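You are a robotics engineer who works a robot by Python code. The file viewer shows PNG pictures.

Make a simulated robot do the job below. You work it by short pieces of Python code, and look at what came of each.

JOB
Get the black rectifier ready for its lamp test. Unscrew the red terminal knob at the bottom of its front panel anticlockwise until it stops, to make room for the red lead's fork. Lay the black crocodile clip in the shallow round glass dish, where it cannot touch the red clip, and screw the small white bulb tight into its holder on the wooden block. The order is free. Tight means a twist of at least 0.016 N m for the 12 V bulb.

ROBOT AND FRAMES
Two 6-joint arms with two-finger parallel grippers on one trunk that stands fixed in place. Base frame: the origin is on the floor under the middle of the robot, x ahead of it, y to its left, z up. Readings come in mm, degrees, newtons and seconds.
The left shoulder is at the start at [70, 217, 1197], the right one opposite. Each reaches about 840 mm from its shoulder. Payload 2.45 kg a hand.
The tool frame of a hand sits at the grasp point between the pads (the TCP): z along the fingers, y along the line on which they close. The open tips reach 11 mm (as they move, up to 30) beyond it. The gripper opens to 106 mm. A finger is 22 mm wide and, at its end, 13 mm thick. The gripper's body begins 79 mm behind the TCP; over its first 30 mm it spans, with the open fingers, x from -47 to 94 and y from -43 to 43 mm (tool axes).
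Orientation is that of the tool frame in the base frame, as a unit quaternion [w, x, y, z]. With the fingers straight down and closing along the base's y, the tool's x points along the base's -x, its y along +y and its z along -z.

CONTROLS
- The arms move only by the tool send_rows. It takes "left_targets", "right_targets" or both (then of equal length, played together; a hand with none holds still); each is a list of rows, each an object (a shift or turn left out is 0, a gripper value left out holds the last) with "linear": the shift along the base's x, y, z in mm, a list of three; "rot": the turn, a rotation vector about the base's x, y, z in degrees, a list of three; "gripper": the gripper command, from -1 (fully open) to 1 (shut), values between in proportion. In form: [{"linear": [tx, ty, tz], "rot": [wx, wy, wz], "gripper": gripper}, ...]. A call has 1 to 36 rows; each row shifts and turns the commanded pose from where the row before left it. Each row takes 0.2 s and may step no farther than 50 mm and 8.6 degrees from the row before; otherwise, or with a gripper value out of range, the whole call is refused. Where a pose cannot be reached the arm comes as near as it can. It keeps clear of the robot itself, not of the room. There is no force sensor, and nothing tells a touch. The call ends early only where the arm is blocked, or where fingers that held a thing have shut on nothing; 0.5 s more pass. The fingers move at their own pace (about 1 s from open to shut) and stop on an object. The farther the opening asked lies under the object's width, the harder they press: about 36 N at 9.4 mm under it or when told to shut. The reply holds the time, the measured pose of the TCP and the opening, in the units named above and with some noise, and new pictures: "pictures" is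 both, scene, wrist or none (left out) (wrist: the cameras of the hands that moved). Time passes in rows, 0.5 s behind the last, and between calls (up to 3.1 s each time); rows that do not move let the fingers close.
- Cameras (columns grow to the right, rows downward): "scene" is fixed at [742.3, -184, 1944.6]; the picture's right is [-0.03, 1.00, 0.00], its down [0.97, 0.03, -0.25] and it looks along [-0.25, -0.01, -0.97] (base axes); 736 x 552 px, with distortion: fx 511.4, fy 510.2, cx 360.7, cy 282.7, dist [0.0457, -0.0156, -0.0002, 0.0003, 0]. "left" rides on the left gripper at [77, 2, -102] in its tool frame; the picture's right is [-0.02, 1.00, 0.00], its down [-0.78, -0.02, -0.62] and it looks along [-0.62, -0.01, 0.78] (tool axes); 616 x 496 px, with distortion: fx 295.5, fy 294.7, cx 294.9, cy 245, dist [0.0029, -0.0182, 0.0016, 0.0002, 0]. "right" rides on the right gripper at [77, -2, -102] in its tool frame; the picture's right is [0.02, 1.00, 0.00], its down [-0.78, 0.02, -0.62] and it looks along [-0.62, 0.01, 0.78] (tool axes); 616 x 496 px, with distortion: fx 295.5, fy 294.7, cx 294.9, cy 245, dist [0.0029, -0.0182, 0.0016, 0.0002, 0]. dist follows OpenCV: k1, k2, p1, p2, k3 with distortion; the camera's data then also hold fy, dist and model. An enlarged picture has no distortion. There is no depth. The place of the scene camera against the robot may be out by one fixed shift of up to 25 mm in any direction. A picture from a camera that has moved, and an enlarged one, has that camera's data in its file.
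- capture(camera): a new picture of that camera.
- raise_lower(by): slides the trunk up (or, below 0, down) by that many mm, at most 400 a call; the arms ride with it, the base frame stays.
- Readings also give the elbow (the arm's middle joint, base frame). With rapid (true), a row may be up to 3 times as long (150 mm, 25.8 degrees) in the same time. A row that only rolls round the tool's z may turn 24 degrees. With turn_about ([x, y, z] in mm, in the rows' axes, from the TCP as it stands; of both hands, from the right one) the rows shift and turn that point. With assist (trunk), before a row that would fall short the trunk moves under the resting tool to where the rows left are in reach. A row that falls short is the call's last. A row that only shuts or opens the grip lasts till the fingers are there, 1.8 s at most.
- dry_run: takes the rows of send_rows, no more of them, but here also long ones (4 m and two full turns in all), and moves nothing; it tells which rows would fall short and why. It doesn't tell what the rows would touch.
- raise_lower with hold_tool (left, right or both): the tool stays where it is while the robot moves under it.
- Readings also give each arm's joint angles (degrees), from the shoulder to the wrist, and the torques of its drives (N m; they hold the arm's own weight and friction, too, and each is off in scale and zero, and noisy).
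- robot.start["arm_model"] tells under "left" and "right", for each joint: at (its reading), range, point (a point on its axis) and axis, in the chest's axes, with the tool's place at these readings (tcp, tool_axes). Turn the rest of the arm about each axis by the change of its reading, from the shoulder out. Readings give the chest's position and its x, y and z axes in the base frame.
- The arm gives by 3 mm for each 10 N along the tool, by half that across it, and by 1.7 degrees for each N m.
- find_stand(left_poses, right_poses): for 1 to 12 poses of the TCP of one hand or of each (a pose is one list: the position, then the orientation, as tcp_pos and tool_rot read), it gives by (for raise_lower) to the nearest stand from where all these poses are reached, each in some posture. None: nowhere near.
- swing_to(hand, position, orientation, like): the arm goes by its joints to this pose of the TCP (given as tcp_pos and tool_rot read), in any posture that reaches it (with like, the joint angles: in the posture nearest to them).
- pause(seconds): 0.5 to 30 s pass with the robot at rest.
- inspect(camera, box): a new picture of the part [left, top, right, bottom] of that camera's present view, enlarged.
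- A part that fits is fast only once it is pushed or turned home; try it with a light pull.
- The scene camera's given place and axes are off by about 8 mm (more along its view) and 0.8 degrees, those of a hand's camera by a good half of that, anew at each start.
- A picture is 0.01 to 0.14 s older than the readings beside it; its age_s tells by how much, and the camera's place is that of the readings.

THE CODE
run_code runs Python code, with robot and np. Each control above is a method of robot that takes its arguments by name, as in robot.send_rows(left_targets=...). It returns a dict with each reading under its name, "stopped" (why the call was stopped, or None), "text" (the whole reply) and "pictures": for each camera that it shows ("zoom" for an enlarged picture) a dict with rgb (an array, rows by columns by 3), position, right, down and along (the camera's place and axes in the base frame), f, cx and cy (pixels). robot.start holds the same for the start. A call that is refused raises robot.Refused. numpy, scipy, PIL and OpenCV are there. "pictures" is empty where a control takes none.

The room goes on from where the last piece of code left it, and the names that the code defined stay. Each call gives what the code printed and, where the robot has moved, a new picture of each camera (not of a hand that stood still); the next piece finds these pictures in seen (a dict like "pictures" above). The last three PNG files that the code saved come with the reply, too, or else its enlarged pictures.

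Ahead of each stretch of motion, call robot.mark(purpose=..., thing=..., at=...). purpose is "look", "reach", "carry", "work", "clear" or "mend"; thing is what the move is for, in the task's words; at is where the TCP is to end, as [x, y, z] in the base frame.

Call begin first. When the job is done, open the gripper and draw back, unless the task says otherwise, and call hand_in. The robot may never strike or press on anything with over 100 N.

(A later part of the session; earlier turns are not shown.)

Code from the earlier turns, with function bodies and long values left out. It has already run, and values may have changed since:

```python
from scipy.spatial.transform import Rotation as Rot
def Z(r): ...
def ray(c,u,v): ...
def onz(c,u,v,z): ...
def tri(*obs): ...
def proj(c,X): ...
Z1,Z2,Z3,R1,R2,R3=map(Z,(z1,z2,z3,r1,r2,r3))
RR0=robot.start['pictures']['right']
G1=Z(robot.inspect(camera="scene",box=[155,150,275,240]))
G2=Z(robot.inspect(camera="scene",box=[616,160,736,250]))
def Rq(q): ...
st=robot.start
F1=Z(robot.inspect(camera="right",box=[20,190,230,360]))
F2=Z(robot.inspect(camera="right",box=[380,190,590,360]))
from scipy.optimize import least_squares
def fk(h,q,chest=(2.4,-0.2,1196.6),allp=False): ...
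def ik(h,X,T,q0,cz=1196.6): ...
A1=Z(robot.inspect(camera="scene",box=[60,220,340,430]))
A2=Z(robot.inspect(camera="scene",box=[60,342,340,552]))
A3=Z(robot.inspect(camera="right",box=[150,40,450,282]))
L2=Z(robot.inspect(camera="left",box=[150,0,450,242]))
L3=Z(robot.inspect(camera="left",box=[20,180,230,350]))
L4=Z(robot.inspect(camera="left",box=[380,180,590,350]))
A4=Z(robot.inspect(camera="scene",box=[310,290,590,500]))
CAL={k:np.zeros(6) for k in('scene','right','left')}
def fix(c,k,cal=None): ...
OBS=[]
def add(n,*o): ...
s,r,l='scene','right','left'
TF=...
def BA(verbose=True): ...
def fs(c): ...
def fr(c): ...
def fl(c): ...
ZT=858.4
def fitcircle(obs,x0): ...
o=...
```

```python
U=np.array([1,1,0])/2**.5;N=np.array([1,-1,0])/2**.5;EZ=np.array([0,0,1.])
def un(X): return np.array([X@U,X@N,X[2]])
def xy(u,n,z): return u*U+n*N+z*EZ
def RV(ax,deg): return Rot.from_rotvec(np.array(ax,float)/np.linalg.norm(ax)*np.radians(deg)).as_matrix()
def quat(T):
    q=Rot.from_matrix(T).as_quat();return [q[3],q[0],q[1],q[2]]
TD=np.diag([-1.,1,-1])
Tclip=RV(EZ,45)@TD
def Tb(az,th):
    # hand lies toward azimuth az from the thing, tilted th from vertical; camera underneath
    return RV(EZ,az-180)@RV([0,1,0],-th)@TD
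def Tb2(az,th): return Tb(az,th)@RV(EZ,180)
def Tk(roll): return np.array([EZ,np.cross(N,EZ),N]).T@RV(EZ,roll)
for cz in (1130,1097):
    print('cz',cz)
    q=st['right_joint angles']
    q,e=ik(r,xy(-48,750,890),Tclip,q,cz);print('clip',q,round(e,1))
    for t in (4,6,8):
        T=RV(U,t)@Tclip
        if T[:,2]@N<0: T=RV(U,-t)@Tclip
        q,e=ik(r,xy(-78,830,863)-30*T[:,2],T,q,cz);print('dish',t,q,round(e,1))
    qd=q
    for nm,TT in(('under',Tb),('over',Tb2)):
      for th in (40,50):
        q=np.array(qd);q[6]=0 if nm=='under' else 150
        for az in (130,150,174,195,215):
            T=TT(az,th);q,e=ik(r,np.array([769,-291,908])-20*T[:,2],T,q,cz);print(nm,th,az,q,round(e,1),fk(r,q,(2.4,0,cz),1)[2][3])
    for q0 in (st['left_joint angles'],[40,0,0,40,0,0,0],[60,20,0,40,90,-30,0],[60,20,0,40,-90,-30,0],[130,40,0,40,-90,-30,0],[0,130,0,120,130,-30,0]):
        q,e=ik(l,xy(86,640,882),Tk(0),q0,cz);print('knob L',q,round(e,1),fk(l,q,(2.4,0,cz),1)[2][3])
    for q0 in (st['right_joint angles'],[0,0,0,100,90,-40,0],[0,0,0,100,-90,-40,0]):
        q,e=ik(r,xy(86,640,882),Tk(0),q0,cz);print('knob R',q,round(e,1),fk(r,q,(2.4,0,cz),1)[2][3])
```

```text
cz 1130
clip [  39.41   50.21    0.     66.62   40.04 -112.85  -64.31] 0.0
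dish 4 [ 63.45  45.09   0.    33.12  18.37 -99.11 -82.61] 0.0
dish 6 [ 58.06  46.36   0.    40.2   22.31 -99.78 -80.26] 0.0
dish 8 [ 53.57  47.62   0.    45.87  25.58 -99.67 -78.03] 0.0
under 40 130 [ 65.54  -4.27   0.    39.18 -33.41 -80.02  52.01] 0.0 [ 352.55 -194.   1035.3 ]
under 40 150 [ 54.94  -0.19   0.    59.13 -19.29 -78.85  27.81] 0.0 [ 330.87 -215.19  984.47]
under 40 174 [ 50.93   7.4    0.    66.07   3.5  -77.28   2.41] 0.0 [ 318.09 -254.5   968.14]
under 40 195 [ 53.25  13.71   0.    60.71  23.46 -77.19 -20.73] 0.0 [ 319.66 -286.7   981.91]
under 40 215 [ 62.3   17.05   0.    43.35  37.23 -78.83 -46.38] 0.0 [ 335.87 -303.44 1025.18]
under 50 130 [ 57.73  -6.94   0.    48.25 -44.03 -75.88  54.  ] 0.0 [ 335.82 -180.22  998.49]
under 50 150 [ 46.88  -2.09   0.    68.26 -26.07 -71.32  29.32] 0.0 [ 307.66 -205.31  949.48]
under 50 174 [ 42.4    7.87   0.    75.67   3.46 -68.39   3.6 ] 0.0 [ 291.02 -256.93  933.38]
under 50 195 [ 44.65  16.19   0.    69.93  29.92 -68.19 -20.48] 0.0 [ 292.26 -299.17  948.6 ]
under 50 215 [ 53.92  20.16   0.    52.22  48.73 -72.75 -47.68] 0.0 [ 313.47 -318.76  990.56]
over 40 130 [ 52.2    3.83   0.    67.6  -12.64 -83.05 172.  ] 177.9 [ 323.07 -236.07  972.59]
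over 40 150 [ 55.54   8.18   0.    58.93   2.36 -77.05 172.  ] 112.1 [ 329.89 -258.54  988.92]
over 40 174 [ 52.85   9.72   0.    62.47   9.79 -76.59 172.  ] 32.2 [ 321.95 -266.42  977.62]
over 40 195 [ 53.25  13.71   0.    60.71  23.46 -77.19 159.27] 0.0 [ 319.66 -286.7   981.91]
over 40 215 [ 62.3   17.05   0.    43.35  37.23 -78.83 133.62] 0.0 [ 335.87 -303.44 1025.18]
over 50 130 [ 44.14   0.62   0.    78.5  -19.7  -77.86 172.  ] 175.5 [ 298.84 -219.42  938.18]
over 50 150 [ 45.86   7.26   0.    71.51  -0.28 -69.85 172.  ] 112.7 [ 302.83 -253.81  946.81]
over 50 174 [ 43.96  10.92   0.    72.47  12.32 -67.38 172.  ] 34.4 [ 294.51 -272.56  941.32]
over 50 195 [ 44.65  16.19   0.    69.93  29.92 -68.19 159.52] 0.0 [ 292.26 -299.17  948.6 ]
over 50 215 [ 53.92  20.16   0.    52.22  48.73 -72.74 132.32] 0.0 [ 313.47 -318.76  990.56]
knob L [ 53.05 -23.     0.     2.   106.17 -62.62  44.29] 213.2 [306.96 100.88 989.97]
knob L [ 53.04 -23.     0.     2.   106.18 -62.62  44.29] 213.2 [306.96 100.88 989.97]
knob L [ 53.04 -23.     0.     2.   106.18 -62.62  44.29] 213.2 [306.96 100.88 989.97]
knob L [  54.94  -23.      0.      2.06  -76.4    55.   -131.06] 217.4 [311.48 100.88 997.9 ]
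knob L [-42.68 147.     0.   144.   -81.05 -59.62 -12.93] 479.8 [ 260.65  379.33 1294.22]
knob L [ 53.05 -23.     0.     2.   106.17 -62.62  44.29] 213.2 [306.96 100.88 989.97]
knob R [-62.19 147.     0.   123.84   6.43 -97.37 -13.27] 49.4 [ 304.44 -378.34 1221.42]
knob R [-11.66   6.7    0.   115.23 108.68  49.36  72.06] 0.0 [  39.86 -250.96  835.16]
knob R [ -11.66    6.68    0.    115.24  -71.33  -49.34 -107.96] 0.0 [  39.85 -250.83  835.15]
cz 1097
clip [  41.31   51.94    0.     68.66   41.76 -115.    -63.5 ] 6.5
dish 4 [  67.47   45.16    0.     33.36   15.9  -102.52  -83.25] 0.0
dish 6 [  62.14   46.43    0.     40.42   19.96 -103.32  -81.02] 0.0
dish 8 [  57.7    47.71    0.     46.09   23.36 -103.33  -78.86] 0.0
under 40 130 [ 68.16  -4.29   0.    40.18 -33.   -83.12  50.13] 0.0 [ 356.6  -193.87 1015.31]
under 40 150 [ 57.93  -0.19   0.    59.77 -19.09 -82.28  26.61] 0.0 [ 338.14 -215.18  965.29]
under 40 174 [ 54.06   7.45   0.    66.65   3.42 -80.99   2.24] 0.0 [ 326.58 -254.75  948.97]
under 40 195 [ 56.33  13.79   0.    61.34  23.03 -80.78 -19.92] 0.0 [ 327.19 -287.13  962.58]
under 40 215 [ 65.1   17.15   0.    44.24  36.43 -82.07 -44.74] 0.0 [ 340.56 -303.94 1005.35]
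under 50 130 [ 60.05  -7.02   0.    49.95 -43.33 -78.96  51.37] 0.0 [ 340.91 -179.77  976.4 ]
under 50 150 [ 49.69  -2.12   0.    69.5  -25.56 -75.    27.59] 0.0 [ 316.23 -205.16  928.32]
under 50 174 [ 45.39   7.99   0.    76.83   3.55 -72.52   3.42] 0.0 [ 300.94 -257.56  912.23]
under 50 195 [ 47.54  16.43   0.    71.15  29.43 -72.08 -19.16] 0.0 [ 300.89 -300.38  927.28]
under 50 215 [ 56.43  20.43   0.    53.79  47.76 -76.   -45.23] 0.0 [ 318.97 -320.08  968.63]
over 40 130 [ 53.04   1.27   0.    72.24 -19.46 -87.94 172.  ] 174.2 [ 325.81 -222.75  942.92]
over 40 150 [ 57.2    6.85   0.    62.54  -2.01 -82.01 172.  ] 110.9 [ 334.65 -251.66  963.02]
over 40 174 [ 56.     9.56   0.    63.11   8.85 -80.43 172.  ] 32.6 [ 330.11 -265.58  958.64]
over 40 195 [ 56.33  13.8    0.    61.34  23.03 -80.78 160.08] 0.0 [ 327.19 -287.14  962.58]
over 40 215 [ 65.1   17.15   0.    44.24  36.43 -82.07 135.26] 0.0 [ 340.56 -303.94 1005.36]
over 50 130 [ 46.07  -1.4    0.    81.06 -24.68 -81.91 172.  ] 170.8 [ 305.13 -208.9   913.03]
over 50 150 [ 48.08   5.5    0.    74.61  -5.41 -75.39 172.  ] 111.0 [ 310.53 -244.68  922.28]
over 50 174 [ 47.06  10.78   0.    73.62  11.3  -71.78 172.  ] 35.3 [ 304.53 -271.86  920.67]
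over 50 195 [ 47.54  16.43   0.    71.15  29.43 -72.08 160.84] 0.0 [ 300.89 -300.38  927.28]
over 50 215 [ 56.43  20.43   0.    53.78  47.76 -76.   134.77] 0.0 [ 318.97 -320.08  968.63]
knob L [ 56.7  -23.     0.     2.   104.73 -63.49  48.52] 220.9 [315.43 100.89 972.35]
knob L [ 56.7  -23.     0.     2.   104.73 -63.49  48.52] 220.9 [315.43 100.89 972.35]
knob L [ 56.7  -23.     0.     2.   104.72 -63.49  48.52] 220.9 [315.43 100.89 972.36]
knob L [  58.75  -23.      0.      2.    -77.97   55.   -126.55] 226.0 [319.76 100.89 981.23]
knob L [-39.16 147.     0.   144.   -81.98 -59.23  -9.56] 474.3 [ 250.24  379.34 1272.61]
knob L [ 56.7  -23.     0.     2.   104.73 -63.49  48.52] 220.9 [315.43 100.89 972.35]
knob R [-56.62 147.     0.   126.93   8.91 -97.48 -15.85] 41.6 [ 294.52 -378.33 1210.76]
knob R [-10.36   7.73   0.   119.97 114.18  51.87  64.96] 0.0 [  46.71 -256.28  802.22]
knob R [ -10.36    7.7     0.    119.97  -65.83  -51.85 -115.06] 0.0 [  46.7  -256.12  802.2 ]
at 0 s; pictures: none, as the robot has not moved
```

```python
from scipy.spatial.transform import Slerp
CMD={'p':np.array(st['right_tcp_pos'],float),'T':Rq(st['right_tool_rot'])}
LAST=st
def g(gap): return float(np.clip(1-gap/53.0,-1,1))
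def ease(n):
    t=np.arange(1,n+1)/n;return 0.35*t+0.65*(0.5-0.5*np.cos(np.pi*t))
def seg(p0,T0,p1,T1,v=35,w=7,n=None,gap=None,via=None):
    rv=Rot.from_matrix(T1@T0.T).as_rotvec();p0=np.array(p0,float);p1=np.array(p1,float)
    L=np.linalg.norm(p1-p0) if via is None else np.linalg.norm(via-p0)+np.linalg.norm(p1-via)
    if n is None: n=max(1,int(np.ceil(1.37*max(L/v,np.degrees(np.linalg.norm(rv))/w))))
    out=[]
    for t in ease(n):
        p=p0+(p1-p0)*t if via is None else (1-t)**2*p0+2*t*(1-t)*via+t*t*p1
        out.append((p,Rot.from_rotvec(rv*t).as_matrix()@T0,gap))
    return out
def to(p1,T1=None,frm=None,**k):
    p0,T0=(CMD['p'],CMD['T']) if not frm else frm[-1][:2]
    return (frm or [])+seg(p0,T0,p1,T0 if T1 is None else T1,**k)
def grip(gap,frm=None,n=1):
    p0,T0=(CMD['p'],CMD['T']) if not frm else frm[-1][:2]
    return (frm or [])+[(p0,T0,gap)]*n
def rows(path):
    p,T=CMD['p'],CMD['T'];out=[]
    for p1,T1,gap in path:
        d={'linear':[float(x) for x in p1-p],'rot':[float(x) for x in np.degrees(Rot.from_matrix(T1@T.T).as_rotvec())]}
        if gap is not None: d['gripper']=g(gap)
        out.append(d);p,T=p1,T1
    return out
def report(o):
    p=np.array(o['right_tcp_pos']);T=Rq(o['right_tool_rot'])
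    print('t',o['clock'],'stopped',o['stopped'],'tcp',p,'un',un(p),'err',p-CMD['p'],np.degrees(Rot.from_matrix(T@CMD['T'].T).as_rotvec()),'gap',o['right_finger_gap'])
    print('  q',o['right_joint angles'],'tau',o['right_joint torques'],'chest',o.get('chest position'))
def go(path,pictures=None):
    global LAST
    k={'pictures':pictures} if pictures else {}
    o=robot.send_rows(right_targets=rows(path),**k);LAST=o
    CMD['p'],CMD['T']=path[-1][:2]
    report(o)
    if o['stopped']:
        print(o['text']);CMD['p']=np.array(o['right_tcp_pos'],float);CMD['T']=Rq(o['right_tool_rot']);raise RuntimeError('stopped')
    return o
def simq(path,every=3):
    q=LAST['right_joint angles'];cz=LAST['chest position'][2]
    for i,(p,T,_) in enumerate(path):
        q,e=ik(r,p,T,q,cz)
        if i%every==0 or i==len(path)-1 or e>0.5: print(i,un(p),q,round(e,1))
def mark(pu,th,at): robot.mark(purpose=pu,thing=th,at=[float(x) for x in at])
Tdish=RV(U,-7)@Tclip;print(Tdish[:,2]@N)
pa=to(xy(-48,750,950),Tclip,gap=30,via=xy(-44,735,1070))
pb=to(xy(-48,750,890),frm=pa,n=2);pb=to(xy(-78,830,863)-30*Tdish[:,2],Tdish,frm=pb,n=5,via=xy(-60,790,980))
simq(pb)
print(robot.dry_run(right_targets=rows(pb))['text'])
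q=[50,0,0,60,0,-70,0]
for az in (125,130,150,174,195,215):
    T=Tb(az,42);q,e=ik(r,np.array([769,-291,908])-20*T[:,2],T,q);print(az,q,round(e,1))
print('small knob',un(tri((fs(Z1),373,325),(fr(R1),405,377))[0]),'big',un(tri((fs(Z1),277,203),(fr(R1),307,342))[0]))
```

```text
0.12186934340514746
0 [ -27.16  596.92 1096.85] [  8.54 106.12   0.   106.55 107.9  -93.89  13.9 ] 0.0
3 [ -35.79  665.93 1071.77] [-10.8  119.68   0.    90.91 119.54 -78.94 -13.47] 0.0
6 [ -44.01  726.75 1017.05] [-31.64 126.95   0.    74.71 132.86 -68.36 -43.83] 0.0
9 [-47.61 748.37 960.61] [-44.96 129.55   0.    67.31 141.57 -61.55 -62.76] 0.0
12 [-48. 750. 890.] [-57.48 131.74   0.    63.87 149.89 -53.28 -69.22] 0.0
15 [-65.67 799.36 932.82] [-59.23 132.41   0.    52.05 153.41 -58.07 -75.21] 0.0
16 [-73.35 816.68 912.72] [-66.   133.21   0.    46.1  159.08 -56.11 -79.13] 1.5
17 [-78.   826.34 892.78] [-66.   131.94   0.    49.09 157.6  -50.25 -78.56] 11.3
right hand would fall short: row 18 (row 18: joint 1 at its end (1 is at the shoulder); short by 18.0 mm and 1.0 degrees; another posture of the arm reaches the last pose; with assist the robot looks for a place from which the rows are in reach)
125 [ 69.08  -5.2    0.    19.68 -39.98 -69.56  67.38] 0.0
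130 [ 61.09  -4.65   0.    34.64 -36.94 -71.57  57.83] 0.0
150 [ 48.76  -0.55   0.    57.1  -21.5  -69.46  31.21] 0.0
174 [ 44.25   7.19   0.    64.51   3.46 -67.07   2.81] 0.0
195 [ 46.82  13.65   0.    58.8   25.66 -67.35 -23.25] 0.0
215 [ 57.17  17.04   0.    39.61  41.23 -70.18 -51.67] 0.0
small knob [134.77 670.29 938.66] big [ 90.84 666.05 963.18]
at 0 s; pictures: scene
```

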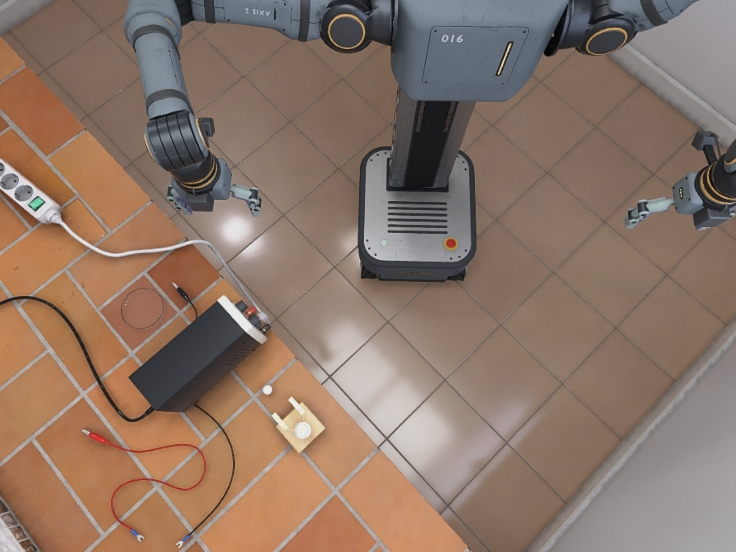

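```python
Th=RV(U,-4)@Tclip;ph=xy(-48,744,955)
qh,e=ik(r,ph,Th,[39,50,0,66,40,-110,-64]);print(qh,e)
q0=np.array(st['right_joint angles'])
for t in np.linspace(0,1,9):
    X,T,PP=fk(r,q0+(qh-q0)*t,allp=True);print(un(X),T[:,2],un(PP[3]),un(PP[5]))
print(ik(r,xy(-48,750,890),Tclip,qh),ik(r,xy(-60,780,925),RV(U,-3)@Tclip,qh),ik(r,xy(-78,830,863)-30*Tdish[:,2],Tdish,qh))
```

```text
[  32.62   53.73    0.     74.38   45.15 -109.32  -59.4 ] 4.224749411352882e-13
[ -25.71  581.21 1102.94] [ 0. -0. -1.] [-299.74  421.04 1253.85] [ -25.91  580.54 1319.94]
[ -31.78  616.57 1098.73] [ 0.07 -0.01 -1.  ] [-297.75  428.14 1226.03] [ -40.88  603.83 1315.17]
[ -39.22  648.6  1090.29] [ 0.12 -0.02 -0.99] [-292.03  434.72 1198.65] [ -54.11  626.4  1305.64]
[ -46.83  676.73 1077.2 ] [ 0.15 -0.04 -0.99] [-282.67  440.69 1172.12] [ -64.61  648.   1291.56]
[ -53.37  700.43 1059.45] [ 0.16 -0.05 -0.99] [-269.82  445.93 1146.85] [ -71.44  668.3  1273.29]
[ -57.63  719.27 1037.43] [ 0.16 -0.05 -0.99] [-253.68  450.34 1123.21] [ -73.76  686.96 1251.4 ]
[ -58.6   732.91 1011.93] [ 0.14 -0.06 -0.99] [-234.5   453.76 1101.53] [ -70.92  703.56 1226.58]
[-55.53 741.17 984.03] [ 0.1  -0.05 -0.99] [-212.58  456.07 1082.11] [ -62.41  717.67 1199.64]
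[-48. 744. 955.] [ 0.05 -0.05 -1.  ] [-188.25  457.12 1065.21] [ -47.94  728.82 1171.47]
(array([  33.34,   48.25,    0.  ,   63.85,   40.02, -104.48,  -64.84]), np.float64(8.558150601443372e-13)) (array([  41.  ,   48.63,    0.  ,   58.25,   35.23, -104.48,  -69.72]), np.float64(2.865276682153658e-13)) (array([ 50.81,  45.44,   0.  ,  38.76,  25.67, -91.25, -79.24]), np.float64(1.994221607713797e-13))
at 0 s; pictures: none, as the robot has not moved
```

```python
ph=xy(-48,740,985);Th=RV(U,-5)@Tclip
qh,e=ik(r,ph,Th,qh);print(qh,e)
mark("reach","black crocodile clip",xy(-48,750,890))
o=robot.swing_to(hand="right",position=[float(x) for x in ph],orientation=quat(Th),like=[float(x) for x in qh]);LAST=o
CMD['p'],CMD['T']=ph,Th;report(o)
H0=robot.capture(camera="right")['pictures']['right']
o=go(to(xy(-48,750,930),Tclip,gap=28,n=4))
H1=Z(robot.inspect(camera="right",box=[200,60,420,260]))
H2=Z(robot.inspect(camera="right",box=[40,40,280,240]))
```

```text
[  34.19   55.42    0.     77.24   46.52 -112.29  -57.93] 2.651833533588689e-13
t 2.7 stopped None tcp [ 488.1 -557.5  985.2] un [-49.07 739.35 985.2 ] err [-1.22 -0.3   0.2 ] [ 0.09 -0.12  0.08] gap 106.2
  q [33.3, 56.5, 0.0, 78.3, 48.1, -112.0, -57.2] tau [11.83, 13.27, 0.78, 4.16, 0.06, 0.02, -0.13] chest [2.9, -0.4, 1196.9]
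t 3.9 stopped None tcp [ 495.8 -563.9  929.3] un [-48.15 749.32 929.3 ] err [-0.59  0.37 -0.7 ] [0.32 0.13 0.18] gap 28.1
  q [36.2, 50.2, 0.0, 66.7, 41.4, -109.9, -63.8] tau [13.32, 12.42, 0.99, 4.72, 0.0, -0.28, -0.2] chest [2.7, -1.3, 1197.1]
at 4 s; pictures: scene, right, 026_zoom.png, 027_zoom.png
```

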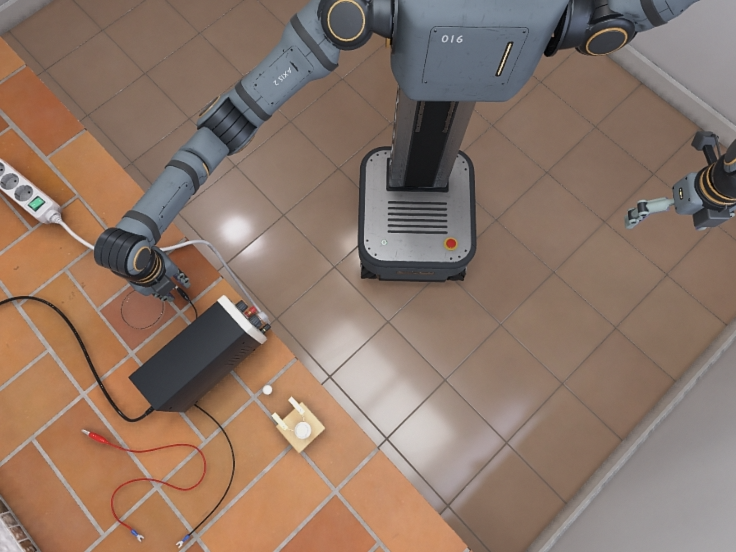

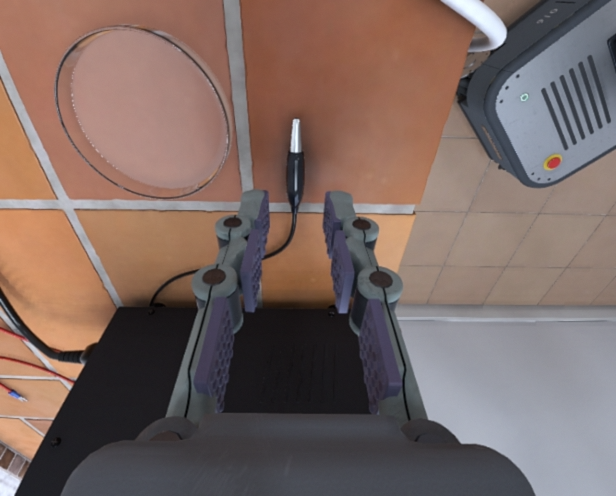

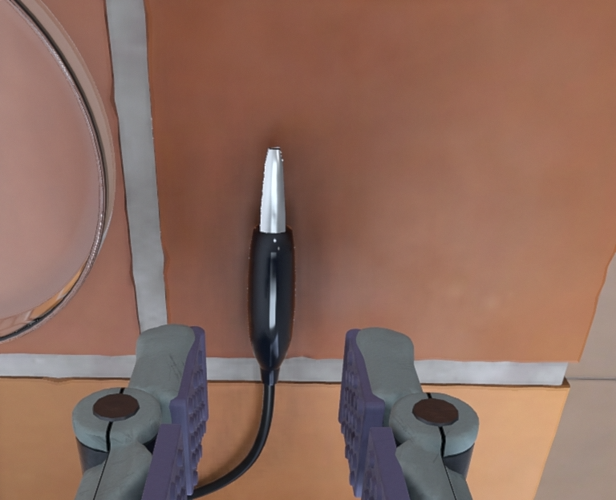

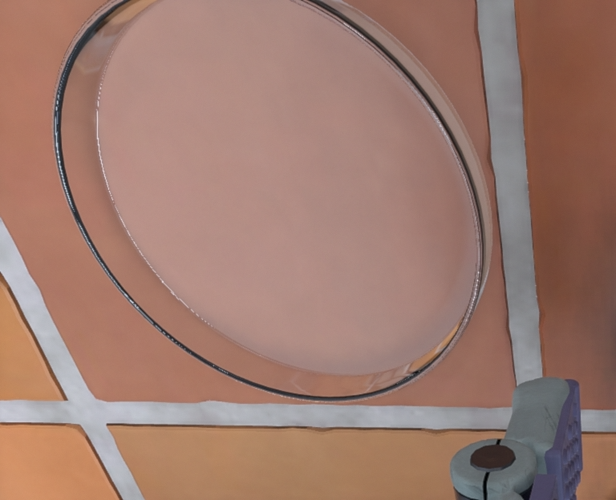

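```python
# nominal camera in tool frame
def camtool(c,o):
    T=Rq(o['right_tool_rot']);p=np.array(o['right_tcp_pos'])
    return T.T@(c['position']-p),T.T@np.array([c['right'],c['down'],c['along']]).T
CT=camtool(RR0,st);print(CT)
def tc(c):
    d=dict(c);d.update(position=CT[0],right=CT[1][:,0],down=CT[1][:,1],along=CT[1][:,2]);return fr(d)
def toolpose(c):
    M=np.array([c['right'],c['down'],c['along']]).T;T=M@np.linalg.inv(CT[1]);return c['position']-T@CT[0],T
def onplane(c,u,v,nrm,d0):
    p,d=ray(c,u,v);nrm=np.array(nrm,float);return p+d*(d0-p@nrm)/(d@nrm)
print('tips',[onplane(tc(H1),u,v,[1,0,0],10.9) for u,v in((204,328),(346,331))])
print('d1',[onplane(tc(H1),u,v,[1,0,0],11.6) for u,v in((116,406),(436,410))])
print('d2',[onplane(tc(seen['right']),u,v,[1,0,0],11.6) for u,v in((214,276),(381,279))])
print(toolpose(H1)[0],toolpose(H2)[0])
add('cliptip',(r,H1,275,149));add('cliptail',(r,H1,269,381));add('T_cross3',(r,H2,85,411),(s,A1,188,348))
P=BA(False);print(CAL,{k:un(v) for k,v in P.items() if k[0] in 'Tcrh'})
print([un(onz(fr(H1),u,v,864)) for u,v in((249,290),(296,290),(273,232),(269,381))])
o_=[(fs(Z3),*p) for p in[(133,305),(270,172),(385,280),(240,418),(340,375)]]+[(fr(R3),*p) for p in[(38,225),(120,155),(240,187),(297,242),(90,330),(165,371)]]+[(fr(H2),*p) for p in[(57,120),(482,250),(320,400),(110,273),(400,69)]]
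xx,ee=fitcircle(o_,[530,-650,873,45]);print(un(xx[:3]),xx,ee)
```

```text
(array([  77.01,    0.  , -102.45]), array([[ 0.02, -0.78, -0.62],
       [ 1.  ,  0.02,  0.01],
       [ 0.  , -0.62,  0.78]]))
tips [array([ 10.9 , -14.28,  29.89]), array([10.9 , 14.07, 29.67])]
d1 [array([ 11.6 , -26.97,   0.93]), array([11.6 , 26.94,  1.26])]
d2 [array([ 11.6 , -27.94, -30.89]), array([ 11.6 ,  27.55, -31.22])]
[ 497.75 -563.95  929.95] [ 497.75 -563.95  929.95]
{'scene': array([ 9.68,  8.42, 13.26,  0.69, -0.19,  0.05]), 'right': array([-2.24, -4.61, -1.99, -0.3 , -0.07,  0.07]), 'left': array([ 1.18,  3.45, -1.06, -0.11, -0.19, -0.29])} {'T_cross': array([-22.39, 781.58, 857.87]), 'T_cross2': array([465.48, 780.87, 858.47]), 'T_cross3': array([-22.9 , 906.23, 857.88]), 'T_tilec': array([-141.68,  785.61,  857.81]), 'cliptail': array([-23.01, 750.83, 864.58]), 'cliptip': array([-82.62, 750.84, 865.23]), 'holdertop': array([338.72, 750.22, 894.64]), 'redtip': array([ 86.45, 659.03, 881.36])}
[array([-48.95, 756.48, 864.  ]), array([-49.18, 744.92, 864.  ]), array([-63.66, 750.94, 864.  ]), array([-22.71, 751.  , 864.  ])]
[-79.05 830.51 871.42] [ 531.36 -643.16  871.42   43.28] [ 0.  -0.2  0.1  0.6 -0.9 -0.1  0.4  0.5 -0.   0.5  0.1 -0.5 -0.   0.3 -0.3 -0.3]
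at 4 s; pictures: none, as the robot has not moved
```

```python
for i in range(5):
    o=robot.capture(camera="right");c=o['pictures']['right']
    print([k for k in o if i==0],o.get('clock'),o.get('right_tcp_pos'),o.get('right_tool_rot'),c['position'],c['along'],o.get('right_finger_gap'),o.get('right_joint torques'))
print(CMD['p'],H1['position'],seen['right']['position'])
print(toolpose(H0)[0],ph)
```

```text
['stopped', 'text', 'taken', 'pictures'] None None None [ 443.9 -619.  1032.4] [ 0.43  0.45 -0.78] None None
[] None None None [ 443.9 -619.  1032.4] [ 0.43  0.45 -0.78] None None
[] None None None [ 443.9 -619.  1032.4] [ 0.43  0.45 -0.78] None None
[] None None None [ 443.9 -619.  1032.4] [ 0.43  0.45 -0.78] None None
[] None None None [ 443.9 -619.  1032.4] [ 0.43  0.45 -0.78] None None
[ 496.39 -564.27  930.  ] [ 443.9 -619.  1032.4] [ 443.9 -619.  1032.4]
[ 489.55 -558.64  983.35] [ 489.32 -557.2   985.  ]
at 4 s; pictures: none, as the robot has not moved
```

```python
def wc(c,pose=None):
    p,T=pose or c['pose'];d=tc(c)
    d.update(position=p+T@d['position'],right=T@d['right'],down=T@d['down'],along=T@d['along']);return d
def look(box=None):
    c=Z(robot.inspect(camera="right",box=box)) if box else robot.capture(camera="right")['pictures']['right']
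    c['pose']=(CMD['p'].copy(),CMD['T'].copy());return c
pg=xy(-47,750.6,889.9)
mark("reach","black crocodile clip",pg)
o=go(grip(8,to(pg,n=4)))
H3=look([220,110,380,240])
```

```text
t 5.8 stopped None tcp [ 497.2 -563.2  888.8] un [-46.67 749.82 888.8 ] err [-0.32  0.79 -1.1 ] [0.17 0.19 0.18] gap 11.5
  q [33.0, 48.7, 0.0, 64.7, 40.8, -104.9, -64.5] tau [13.36, 12.65, 0.85, 4.63, 0.01, -0.26, -0.23] chest [2.6, -1.2, 1197.1]
at 6 s; pictures: scene, right, 035_zoom.png
```

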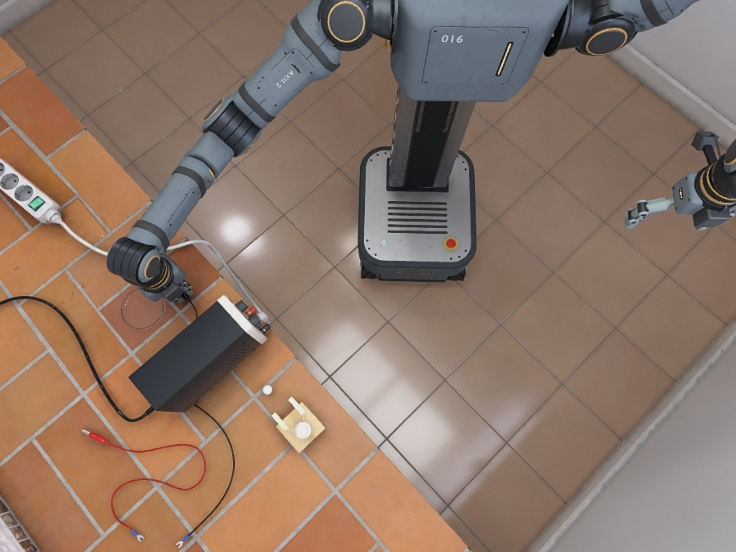

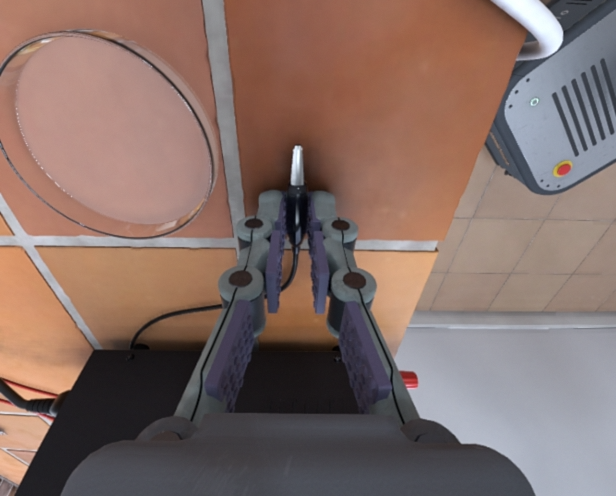

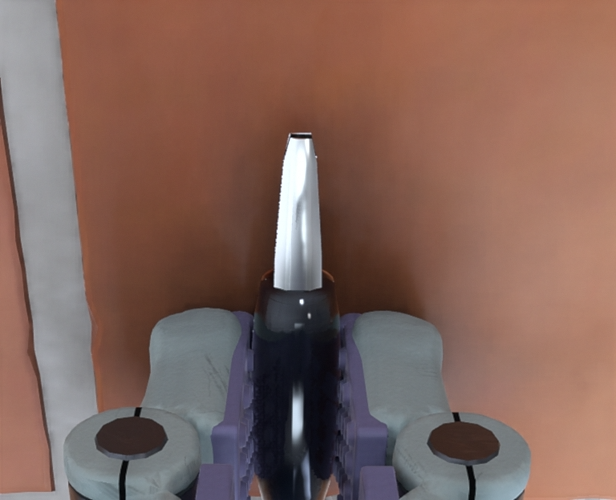

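```python
from math import comb
def bez(ctrl,T1=None,frm=None,v=30,w=7,n=None,gap=None,tr=(0,1)):
    p0,T0=(CMD['p'],CMD['T']) if not frm else frm[-1][:2]
    T1=T0 if T1 is None else T1
    C=np.array([p0]+list(ctrl));m=len(C)-1;t=np.linspace(0,1,400)
    B=sum(comb(m,i)*((1-t)**(m-i)*t**i)[:,None]*C[i] for i in range(m+1))
    sl=np.r_[0,np.cumsum(np.linalg.norm(np.diff(B,axis=0),axis=1))]
    rv=Rot.from_matrix(T1@T0.T).as_rotvec()
    if n is None: n=int(np.ceil(1.37*max(sl[-1]/v,np.degrees(np.linalg.norm(rv))/w/(tr[1]-tr[0]))))
    out=[]
    for e in ease(n):
        p=np.array([np.interp(e*sl[-1],sl,B[:,j]) for j in range(3)])
        out.append((p,Rot.from_rotvec(rv*np.clip((e-tr[0])/(tr[1]-tr[0]),0,1)).as_matrix()@T0,gap))
    return (frm or [])+out
Tdish=RV(U,-5)@Tclip
pd=xy(-79,830.5,864)-30*Tdish[:,2]
path=bez([CMD['p']+50*EZ,pd+50*EZ,pd],Tdish,v=20)
for p,T,_ in path: print(un(p+30*T[:,2]))
simq(path)
print(robot.dry_run(right_targets=rows(path))['text'])
mark("carry","black crocodile clip",pd)
o=go(path)
H4=look([170,90,430,300])
```

```text
[-47.24 751.34 867.23]
[-48.77 755.29 878.5 ]
[-52.75 765.23 890.22]
[-59.05 780.81 897.88]
[-66.3  798.73 899.12]
[-72.88 814.99 893.42]
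[-77.15 825.62 882.47]
[-78.75 829.75 871.32]
[-79.  830.5 864. ]
0 [-47.24 751.19 897.23] [  33.92   48.41    0.     64.22   39.88 -105.09  -64.74] 0.0
3 [-59.05 779.7  927.86] [  42.45   48.11    0.     56.93   34.34 -105.38  -70.39] 0.0
6 [-77.15 823.41 912.39] [ 56.33  44.92   0.    34.77  22.61 -94.68 -81.02] 0.0
8 [-79.   827.89 893.89] [ 56.75  44.3    0.    31.01  21.87 -90.58 -82.  ] 0.0
every row is in reach
t 8.2 stopped None tcp [ 528.4 -640.5  894.5] un [-79.27 826.54 894.5 ] err [-1.14  0.76  0.61] [0.06 0.24 0.22] gap 11.5
  q [54.8, 45.0, 0.0, 34.3, 23.5, -92.2, -81.3] tau [14.82, 9.04, 0.98, 5.85, -0.09, 0.11, -0.22] chest [2.6, -1.1, 1197.1]
at 8 s; pictures: scene, right, 039_zoom.png
```

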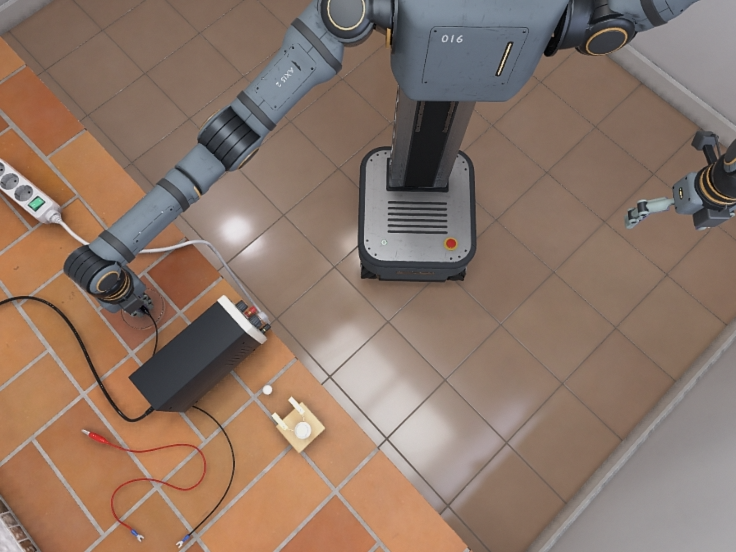

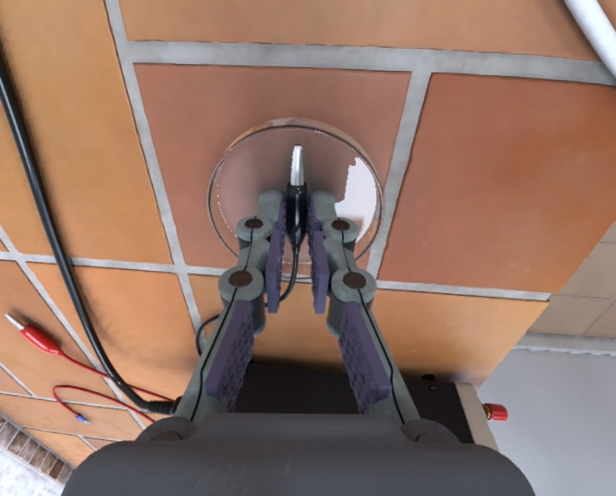

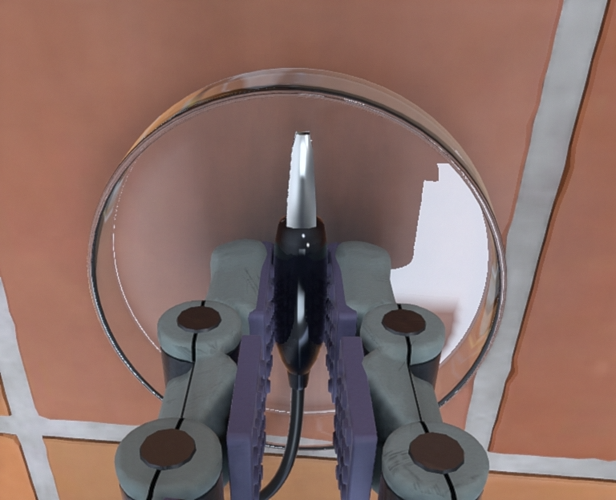

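```python
def Tt(tilt,roll): return RV(U,90-tilt)@Tk(roll)
print(np.abs(Tt(5,90)-Tdish).max())
p1=xy(-70,780,955)
path=grip(24)
path=bez([CMD['p']+45*EZ,p1],Tt(14,90),frm=path,v=28)
simq(path)
mark("clear","black crocodile clip",p1)
o=go(path)
H5=look([120,40,380,250])
K1=look([380,250,560,400])
D1=Z(robot.inspect(camera="scene",box=[100,260,220,350]))
```

```text
2.636779683484747e-16
0 [-79.   827.89 893.89] [ 56.75  44.3    0.    31.01  21.87 -90.58 -82.  ] 0.0
3 [-75.03 806.74 940.94] [ 39.55  51.5    0.    60.17  35.6  -98.33 -70.1 ] 0.0
5 [-70. 780. 955.] [ 27.74  58.47   0.    75.37  45.75 -97.57 -59.95] 0.0
t 10.4 stopped None tcp [ 501.8 -601.5  952.8] un [-70.5  780.15 952.8 ] err [-0.25 -0.46 -2.2 ] [-0.06  0.32  0.09] gap 23.8
  q [26.9, 59.4, 0.0, 76.4, 46.9, -97.5, -59.4] tau [11.85, 14.0, 0.97, 3.55, -0.07, 0.03, -0.21] chest [2.6, -1.3, 1197.1]
at 10 s; pictures: scene, right, 042_zoom.png, 043_zoom.png, 044_zoom.png
```

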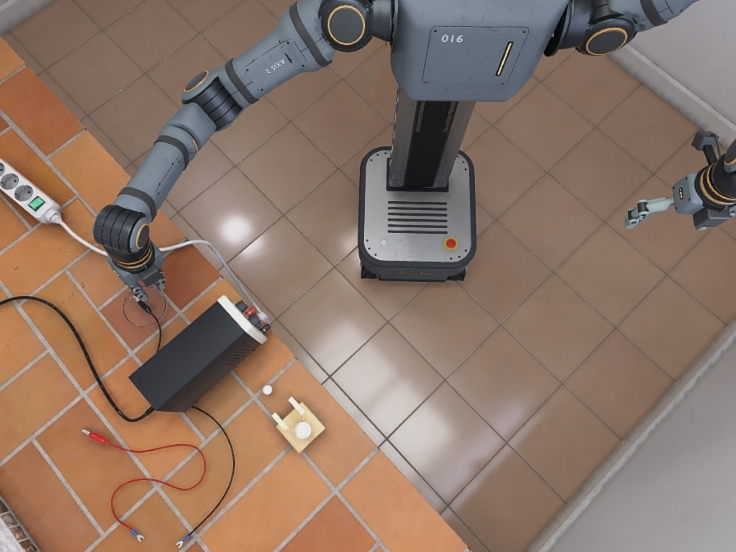

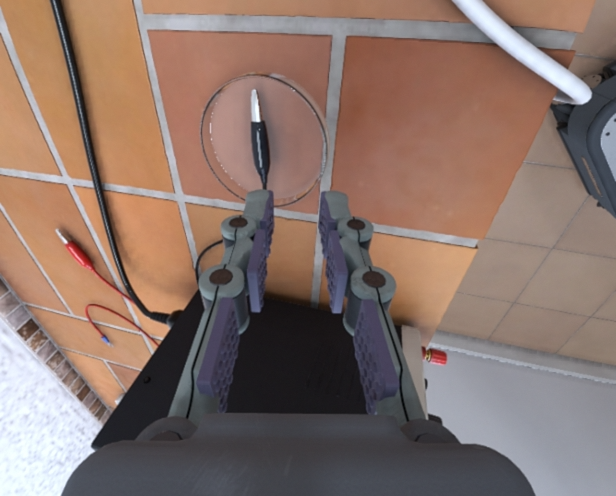

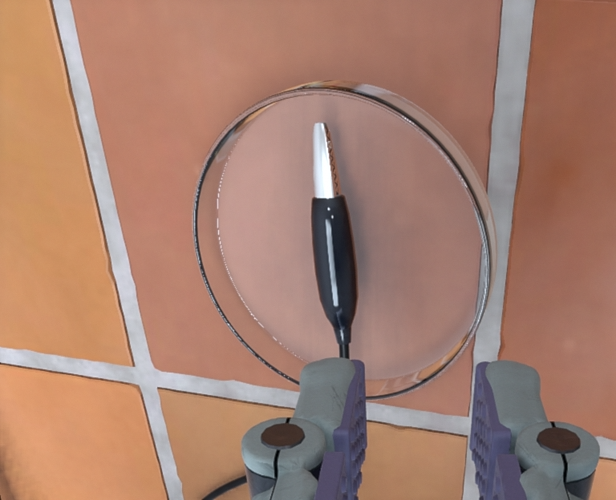

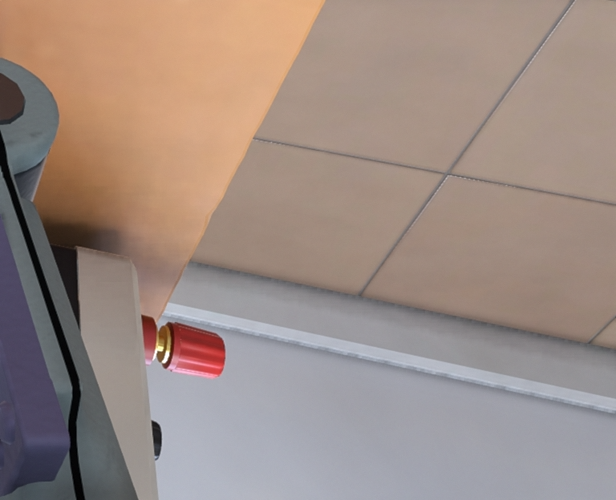

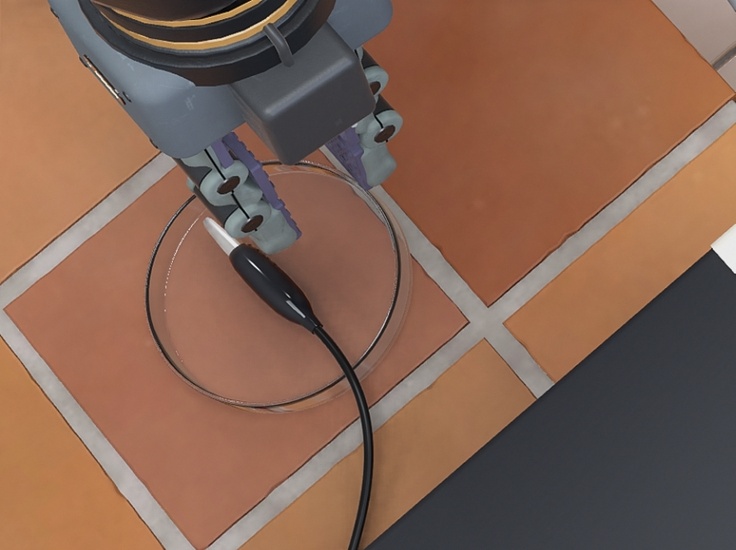

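```python
def boxpts(x,y,z,d=8):
    a=[np.linspace(i[0],i[1],max(2,int((i[1]-i[0])/d)+1)) for i in(x,y,z)]
    return np.array(np.meshgrid(*a)).reshape(3,-1).T
def handpts(gap):
    h=gap/2
    f=np.vstack([boxpts((-11,11),(h,h+13),(10,30),4),boxpts((-12,12),(h,h+25),(-42,10)),boxpts((-12,12),(h,45),(-79,-42))])
    return np.vstack([f,f*[1,-1,1]]),np.vstack([boxpts((-47,47),(-45,45),(-150,-79)),boxpts((47,98),(-25,25),(-135,-79)),boxpts((-85,-40),(-25,25),(-160,-105))])
OB={'table':((-900,900),(664,1400),(0,858.3)),'rect':((70,151),(681,900),(858,1019)),'dials':((78,143),(665,682),(928,976))}
def dbox(Q,b):
    b=np.array(b);return np.linalg.norm(np.maximum(np.maximum(b[:,0]-Q,Q-b[:,1]),0),axis=1).min()
MUN=np.array([U,N,EZ])
def check(path,gap=24,every=2):
    q=LAST['right_joint angles'];cz=LAST['chest position'][2]
    for i,(p,T,gp) in enumerate(path):
        gap=gp or gap;q,e=ik(r,p,T,q,cz);PP=fk(r,q,(2.4,0,cz),1)[2]
        arm=np.vstack([np.linspace(PP[3],PP[5],20),np.linspace(PP[5],p-150*T[:,2],5)])@MUN.T
        F,B=[(x@T.T+p)@MUN.T for x in handpts(gap)]
        if i%every==0 or i==len(path)-1 or e>.5:
            print(i,un(p).round(),q.round(),round(e,1),{k:(round(dbox(F,b)),round(dbox(B,b)),round(dbox(arm,b)-50)) for k,b in OB.items()},PP[3].round())
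def kpath(ctrl,a0,a1,n,gap=None):
    ps=bez(ctrl,n=n);out=[]
    for (p,_,_),e in zip(ps,ease(n)):
        out.append((p,Tt(a0[0]+(a1[0]-a0[0])*e,a0[1]+(a1[1]-a0[1])*e),gap))
    return out
path=kpath([xy(-45,680,975),xy(70,590,920),xy(86,595,884)],(14,90),(88,200),22,gap=22)
check(path)
print(max(np.linalg.norm(x['rot']) for x in rows(path)))
print(robot.dry_run(right_targets=rows(path))['text'])
```

```text
0 [-69. 775. 956.] [ 24.  61.   0.  79.  48. -96. -55.] 0.0 {'table': (62, 161, 192), 'rect': (125, 62, 111), 'dials': (139, 106, 150)} [ 158. -476. 1077.]
2 [-64. 760. 958.] [ 14.  68.   0.  88.  55. -89. -40.] 0.0 {'table': (63, 157, 191), 'rect': (115, 57, 106), 'dials': (126, 99, 140)} [ 126. -493. 1098.]
4 [-55. 740. 959.] [ -7.  90.   0.  99.  67. -69. -13.] 1.9 {'table': (63, 148, 186), 'rect': (100, 51, 96), 'dials': (109, 86, 128)} [  99. -514. 1194.]
5 [-49. 728. 959.] [ -8.  90.   0. 103.  62. -70.  -2.] 8.7 {'table': (62, 142, 182), 'rect': (91, 48, 91), 'dials': (99, 78, 121)} [  99. -514. 1194.]
6 [-42. 716. 958.] [-10.  90.   0. 107.  56. -70.  10.] 13.9 {'table': (60, 137, 177), 'rect': (82, 46, 88), 'dials': (88, 70, 114)} [  99. -514. 1193.]
7 [-34. 703. 957.] [-12.  90.   0. 113.  48. -71.  24.] 16.6 {'table': (59, 134, 174), 'rect': (74, 47, 87), 'dials': (77, 63, 109)} [  99. -514. 1192.]
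8 [-25. 690. 954.] [-15.  90.   0. 118.  40. -73.  38.] 16.3 {'table': (57, 133, 170), 'rect': (62, 53, 90), 'dials': (68, 60, 106)} [  99. -514. 1190.]
9 [-15. 677. 951.] [-18.  90.   0. 122.  32. -74.  52.] 12.9 {'table': (55, 133, 168), 'rect': (50, 59, 95), 'dials': (58, 60, 105)} [  98. -514. 1188.]
10 [ -4. 665. 947.] [-22.  90.   0. 126.  23. -75.  65.] 6.4 {'table': (52, 134, 167), 'rect': (41, 68, 104), 'dials': (46, 64, 107)} [  97. -514. 1187.]
12 [ 18. 642. 937.] [-17.  53.   0. 130.  -7. -82.  55.] 0.0 {'table': (48, 138, 166), 'rect': (29, 91, 127), 'dials': (27, 82, 119)} [  46. -455. 1020.]
14 [ 39. 622. 926.] [-17.  26.   0. 128. -34. -72.  53.] 0.0 {'table': (47, 142, 169), 'rect': (28, 116, 151), 'dials': (19, 102, 136)} [  19. -347.  934.]
16 [ 58. 608. 913.] [-19.   9.   0. 124. -53. -57.  64.] 0.0 {'table': (47, 147, 171), 'rect': (41, 138, 169), 'dials': (27, 122, 154)} [   4. -264.  910.]
18 [ 74. 598. 900.] [-19.   1.   0. 118. -70. -48.  82.] 0.0 {'table': (44, 150, 173), 'rect': (51, 154, 181), 'dials': (39, 138, 165)} [   0. -220.  907.]
20 [ 84. 595. 889.] [-19.  -2.   0. 113. -83. -45.  98.] 0.0 {'table': (42, 150, 172), 'rect': (55, 162, 186), 'dials': (46, 146, 172)} [   3. -204.  907.]
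21 [ 86. 595. 884.] [-18.  -3.   0. 111. -87. -44. 104.] 0.0 {'table': (40, 149, 171), 'rect': (55, 163, 186), 'dials': (47, 147, 173)} [   5. -202.  906.]
8.239494400556477
right hand would fall short: row 5, 6, 7, 8, 9, 10, 11, 12, 13, 14, 15, 16, 17, 18, 19, 20, 21, 22 (row 5: the arm can't take that pose from this posture; short by 3.0 mm and 2.0 degrees; another posture of the arm reaches the last pose; with assist the robot looks for a place from which the rows are in reach)
at 10 s; pictures: scene
```

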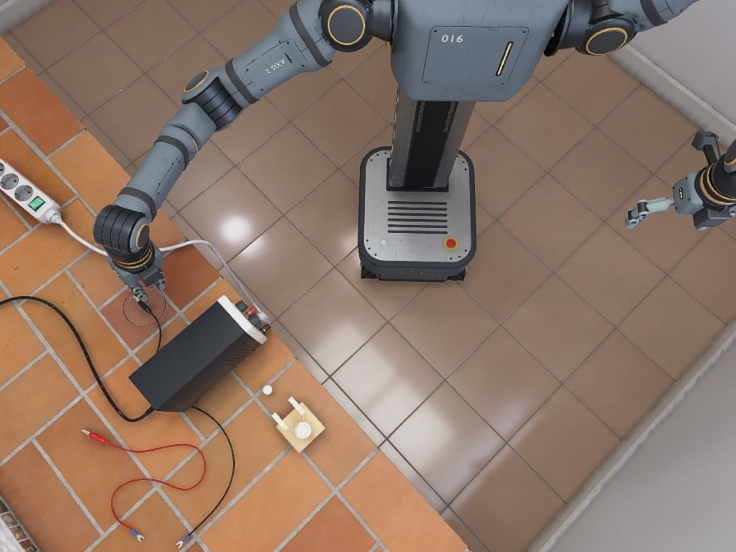

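```python
pk=xy(86,600,883);Tk1=Tt(90,180)
qk,e=ik(r,pk,Tk1,[-18,-3,0,111,-87,-44,84]);print(qk,e)
q0=np.array(LAST['right_joint angles'])
jp=[(*fk(r,q0+(qk-q0)*t),None) for t in np.linspace(0,1,17)]
check(jp,every=1)
for ro in (260,180,90,0,-70):
    print(ro,ik(r,xy(86,637,881.5),Tt(90,ro),[-18,-3,0,111,-87,-44,ro-96]))
```

```text
[-17.65  -1.71   0.   108.93 -90.18 -44.46  88.01] 3.7302884330299154e-13
0 [-71. 778. 957.] [ 27.  59.   0.  76.  47. -97. -59.] 0.0 {'table': (64, 165, 194), 'rect': (129, 65, 114), 'dials': (144, 110, 154)} [ 165. -472. 1076.]
1 [-63. 782. 930.] [ 24.  56.   0.  78.  38. -94. -50.] 0.0 {'table': (35, 130, 163), 'rect': (111, 39, 84), 'dials': (125, 84, 121)} [ 166. -462. 1056.]
2 [-55. 785. 906.] [ 21.  52.   0.  80.  30. -91. -41.] 0.0 {'table': (10, 100, 134), 'rect': (94, 20, 59), 'dials': (108, 69, 90)} [ 165. -450. 1037.]
3 [-47. 785. 885.] [ 19.  48.   0.  82.  21. -87. -32.] 0.0 {'table': (0, 73, 107), 'rect': (78, 2, 39), 'dials': (92, 47, 62)} [ 162. -437. 1018.]
4 [-37. 782. 868.] [ 16.  44.   0.  84.  13. -84. -23.] 0.0 {'table': (0, 45, 82), 'rect': (62, 0, 18), 'dials': (79, 26, 37)} [ 157. -423. 1000.]
5 [-27. 777. 855.] [ 13.  40.   0.  87.   4. -81. -13.] 0.0 {'table': (0, 20, 60), 'rect': (47, 0, 9), 'dials': (73, 10, 17)} [ 150. -409.  983.]
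6 [-16. 770. 844.] [ 10.  36.   0.  89.  -5. -78.  -4.] 0.0 {'table': (0, 0, 40), 'rect': (33, 0, 3), 'dials': (71, 0, 6)} [ 142. -393.  968.]
7 [ -4. 760. 837.] [  7.  33.   0.  91. -13. -74.   5.] 0.0 {'table': (0, 0, 25), 'rect': (19, 0, 2), 'dials': (68, 0, 1)} [ 132. -377.  953.]
8 [  7. 748. 834.] [  5.  29.   0.  93. -22. -71.  14.] 0.0 {'table': (0, 0, 19), 'rect': (8, 0, 11), 'dials': (64, 0, 4)} [ 121. -360.  940.]
9 [ 19. 734. 833.] [  2.  25.   0.  95. -30. -68.  24.] 0.0 {'table': (0, 0, 24), 'rect': (10, 0, 28), 'dials': (62, 0, 20)} [ 109. -342.  929.]
10 [ 30. 718. 835.] [ -1.  21.   0.  97. -39. -64.  33.] 0.0 {'table': (0, 9, 39), 'rect': (11, 13, 48), 'dials': (60, 3, 40)} [  96. -324.  920.]
11 [ 41. 700. 839.] [ -4.  17.   0.  99. -47. -61.  42.] 0.0 {'table': (0, 29, 57), 'rect': (11, 37, 70), 'dials': (64, 31, 62)} [  82. -305.  912.]
12 [ 52. 682. 845.] [ -7.  14.   0. 101. -56. -58.  51.] 0.0 {'table': (0, 51, 79), 'rect': (6, 61, 93), 'dials': (66, 50, 85)} [  67. -286.  907.]
13 [ 61. 662. 853.] [ -9.  10.   0. 103. -65. -54.  60.] 0.0 {'table': (0, 75, 101), 'rect': (2, 85, 116), 'dials': (64, 73, 107)} [  52. -267.  903.]
14 [ 70. 641. 862.] [-12.   6.   0. 105. -73. -51.  70.] 0.0 {'table': (0, 99, 123), 'rect': (8, 110, 138), 'dials': (57, 96, 129)} [  38. -247.  902.]
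15 [ 78. 621. 872.] [-15.   2.   0. 107. -82. -48.  79.] 0.0 {'table': (13, 122, 144), 'rect': (29, 135, 160), 'dials': (49, 120, 150)} [  23. -227.  903.]
16 [ 86. 600. 883.] [-18.  -2.   0. 109. -90. -44.  88.] 0.0 {'table': (37, 143, 165), 'rect': (51, 160, 181), 'dials': (49, 144, 170)} [   9. -207.  905.]
260 (array([-12.62,   4.55,   0.  , 104.27, -83.87, -46.14, 167.6 ]), np.float64(5.519323508782724e-13))
180 (array([-12.62,   4.55,   0.  , 104.27, -83.87, -46.14,  87.6 ]), np.float64(2.7137003498904746e-13))
90 (array([-12.62,   4.55,   0.  , 104.27, -83.87, -46.14,  -2.4 ]), np.float64(3.8898702772482416e-13))
0 (array([-12.62,   4.55,   0.  , 104.27, -83.87, -46.14, -92.4 ]), np.float64(5.929830546825678e-13))
-70 (array([ -12.62,    4.55,    0.  ,  104.27,  -83.87,  -46.14, -162.4 ]), np.float64(3.973123172565996e-13))
at 10 s; pictures: none, as the robot has not moved
```

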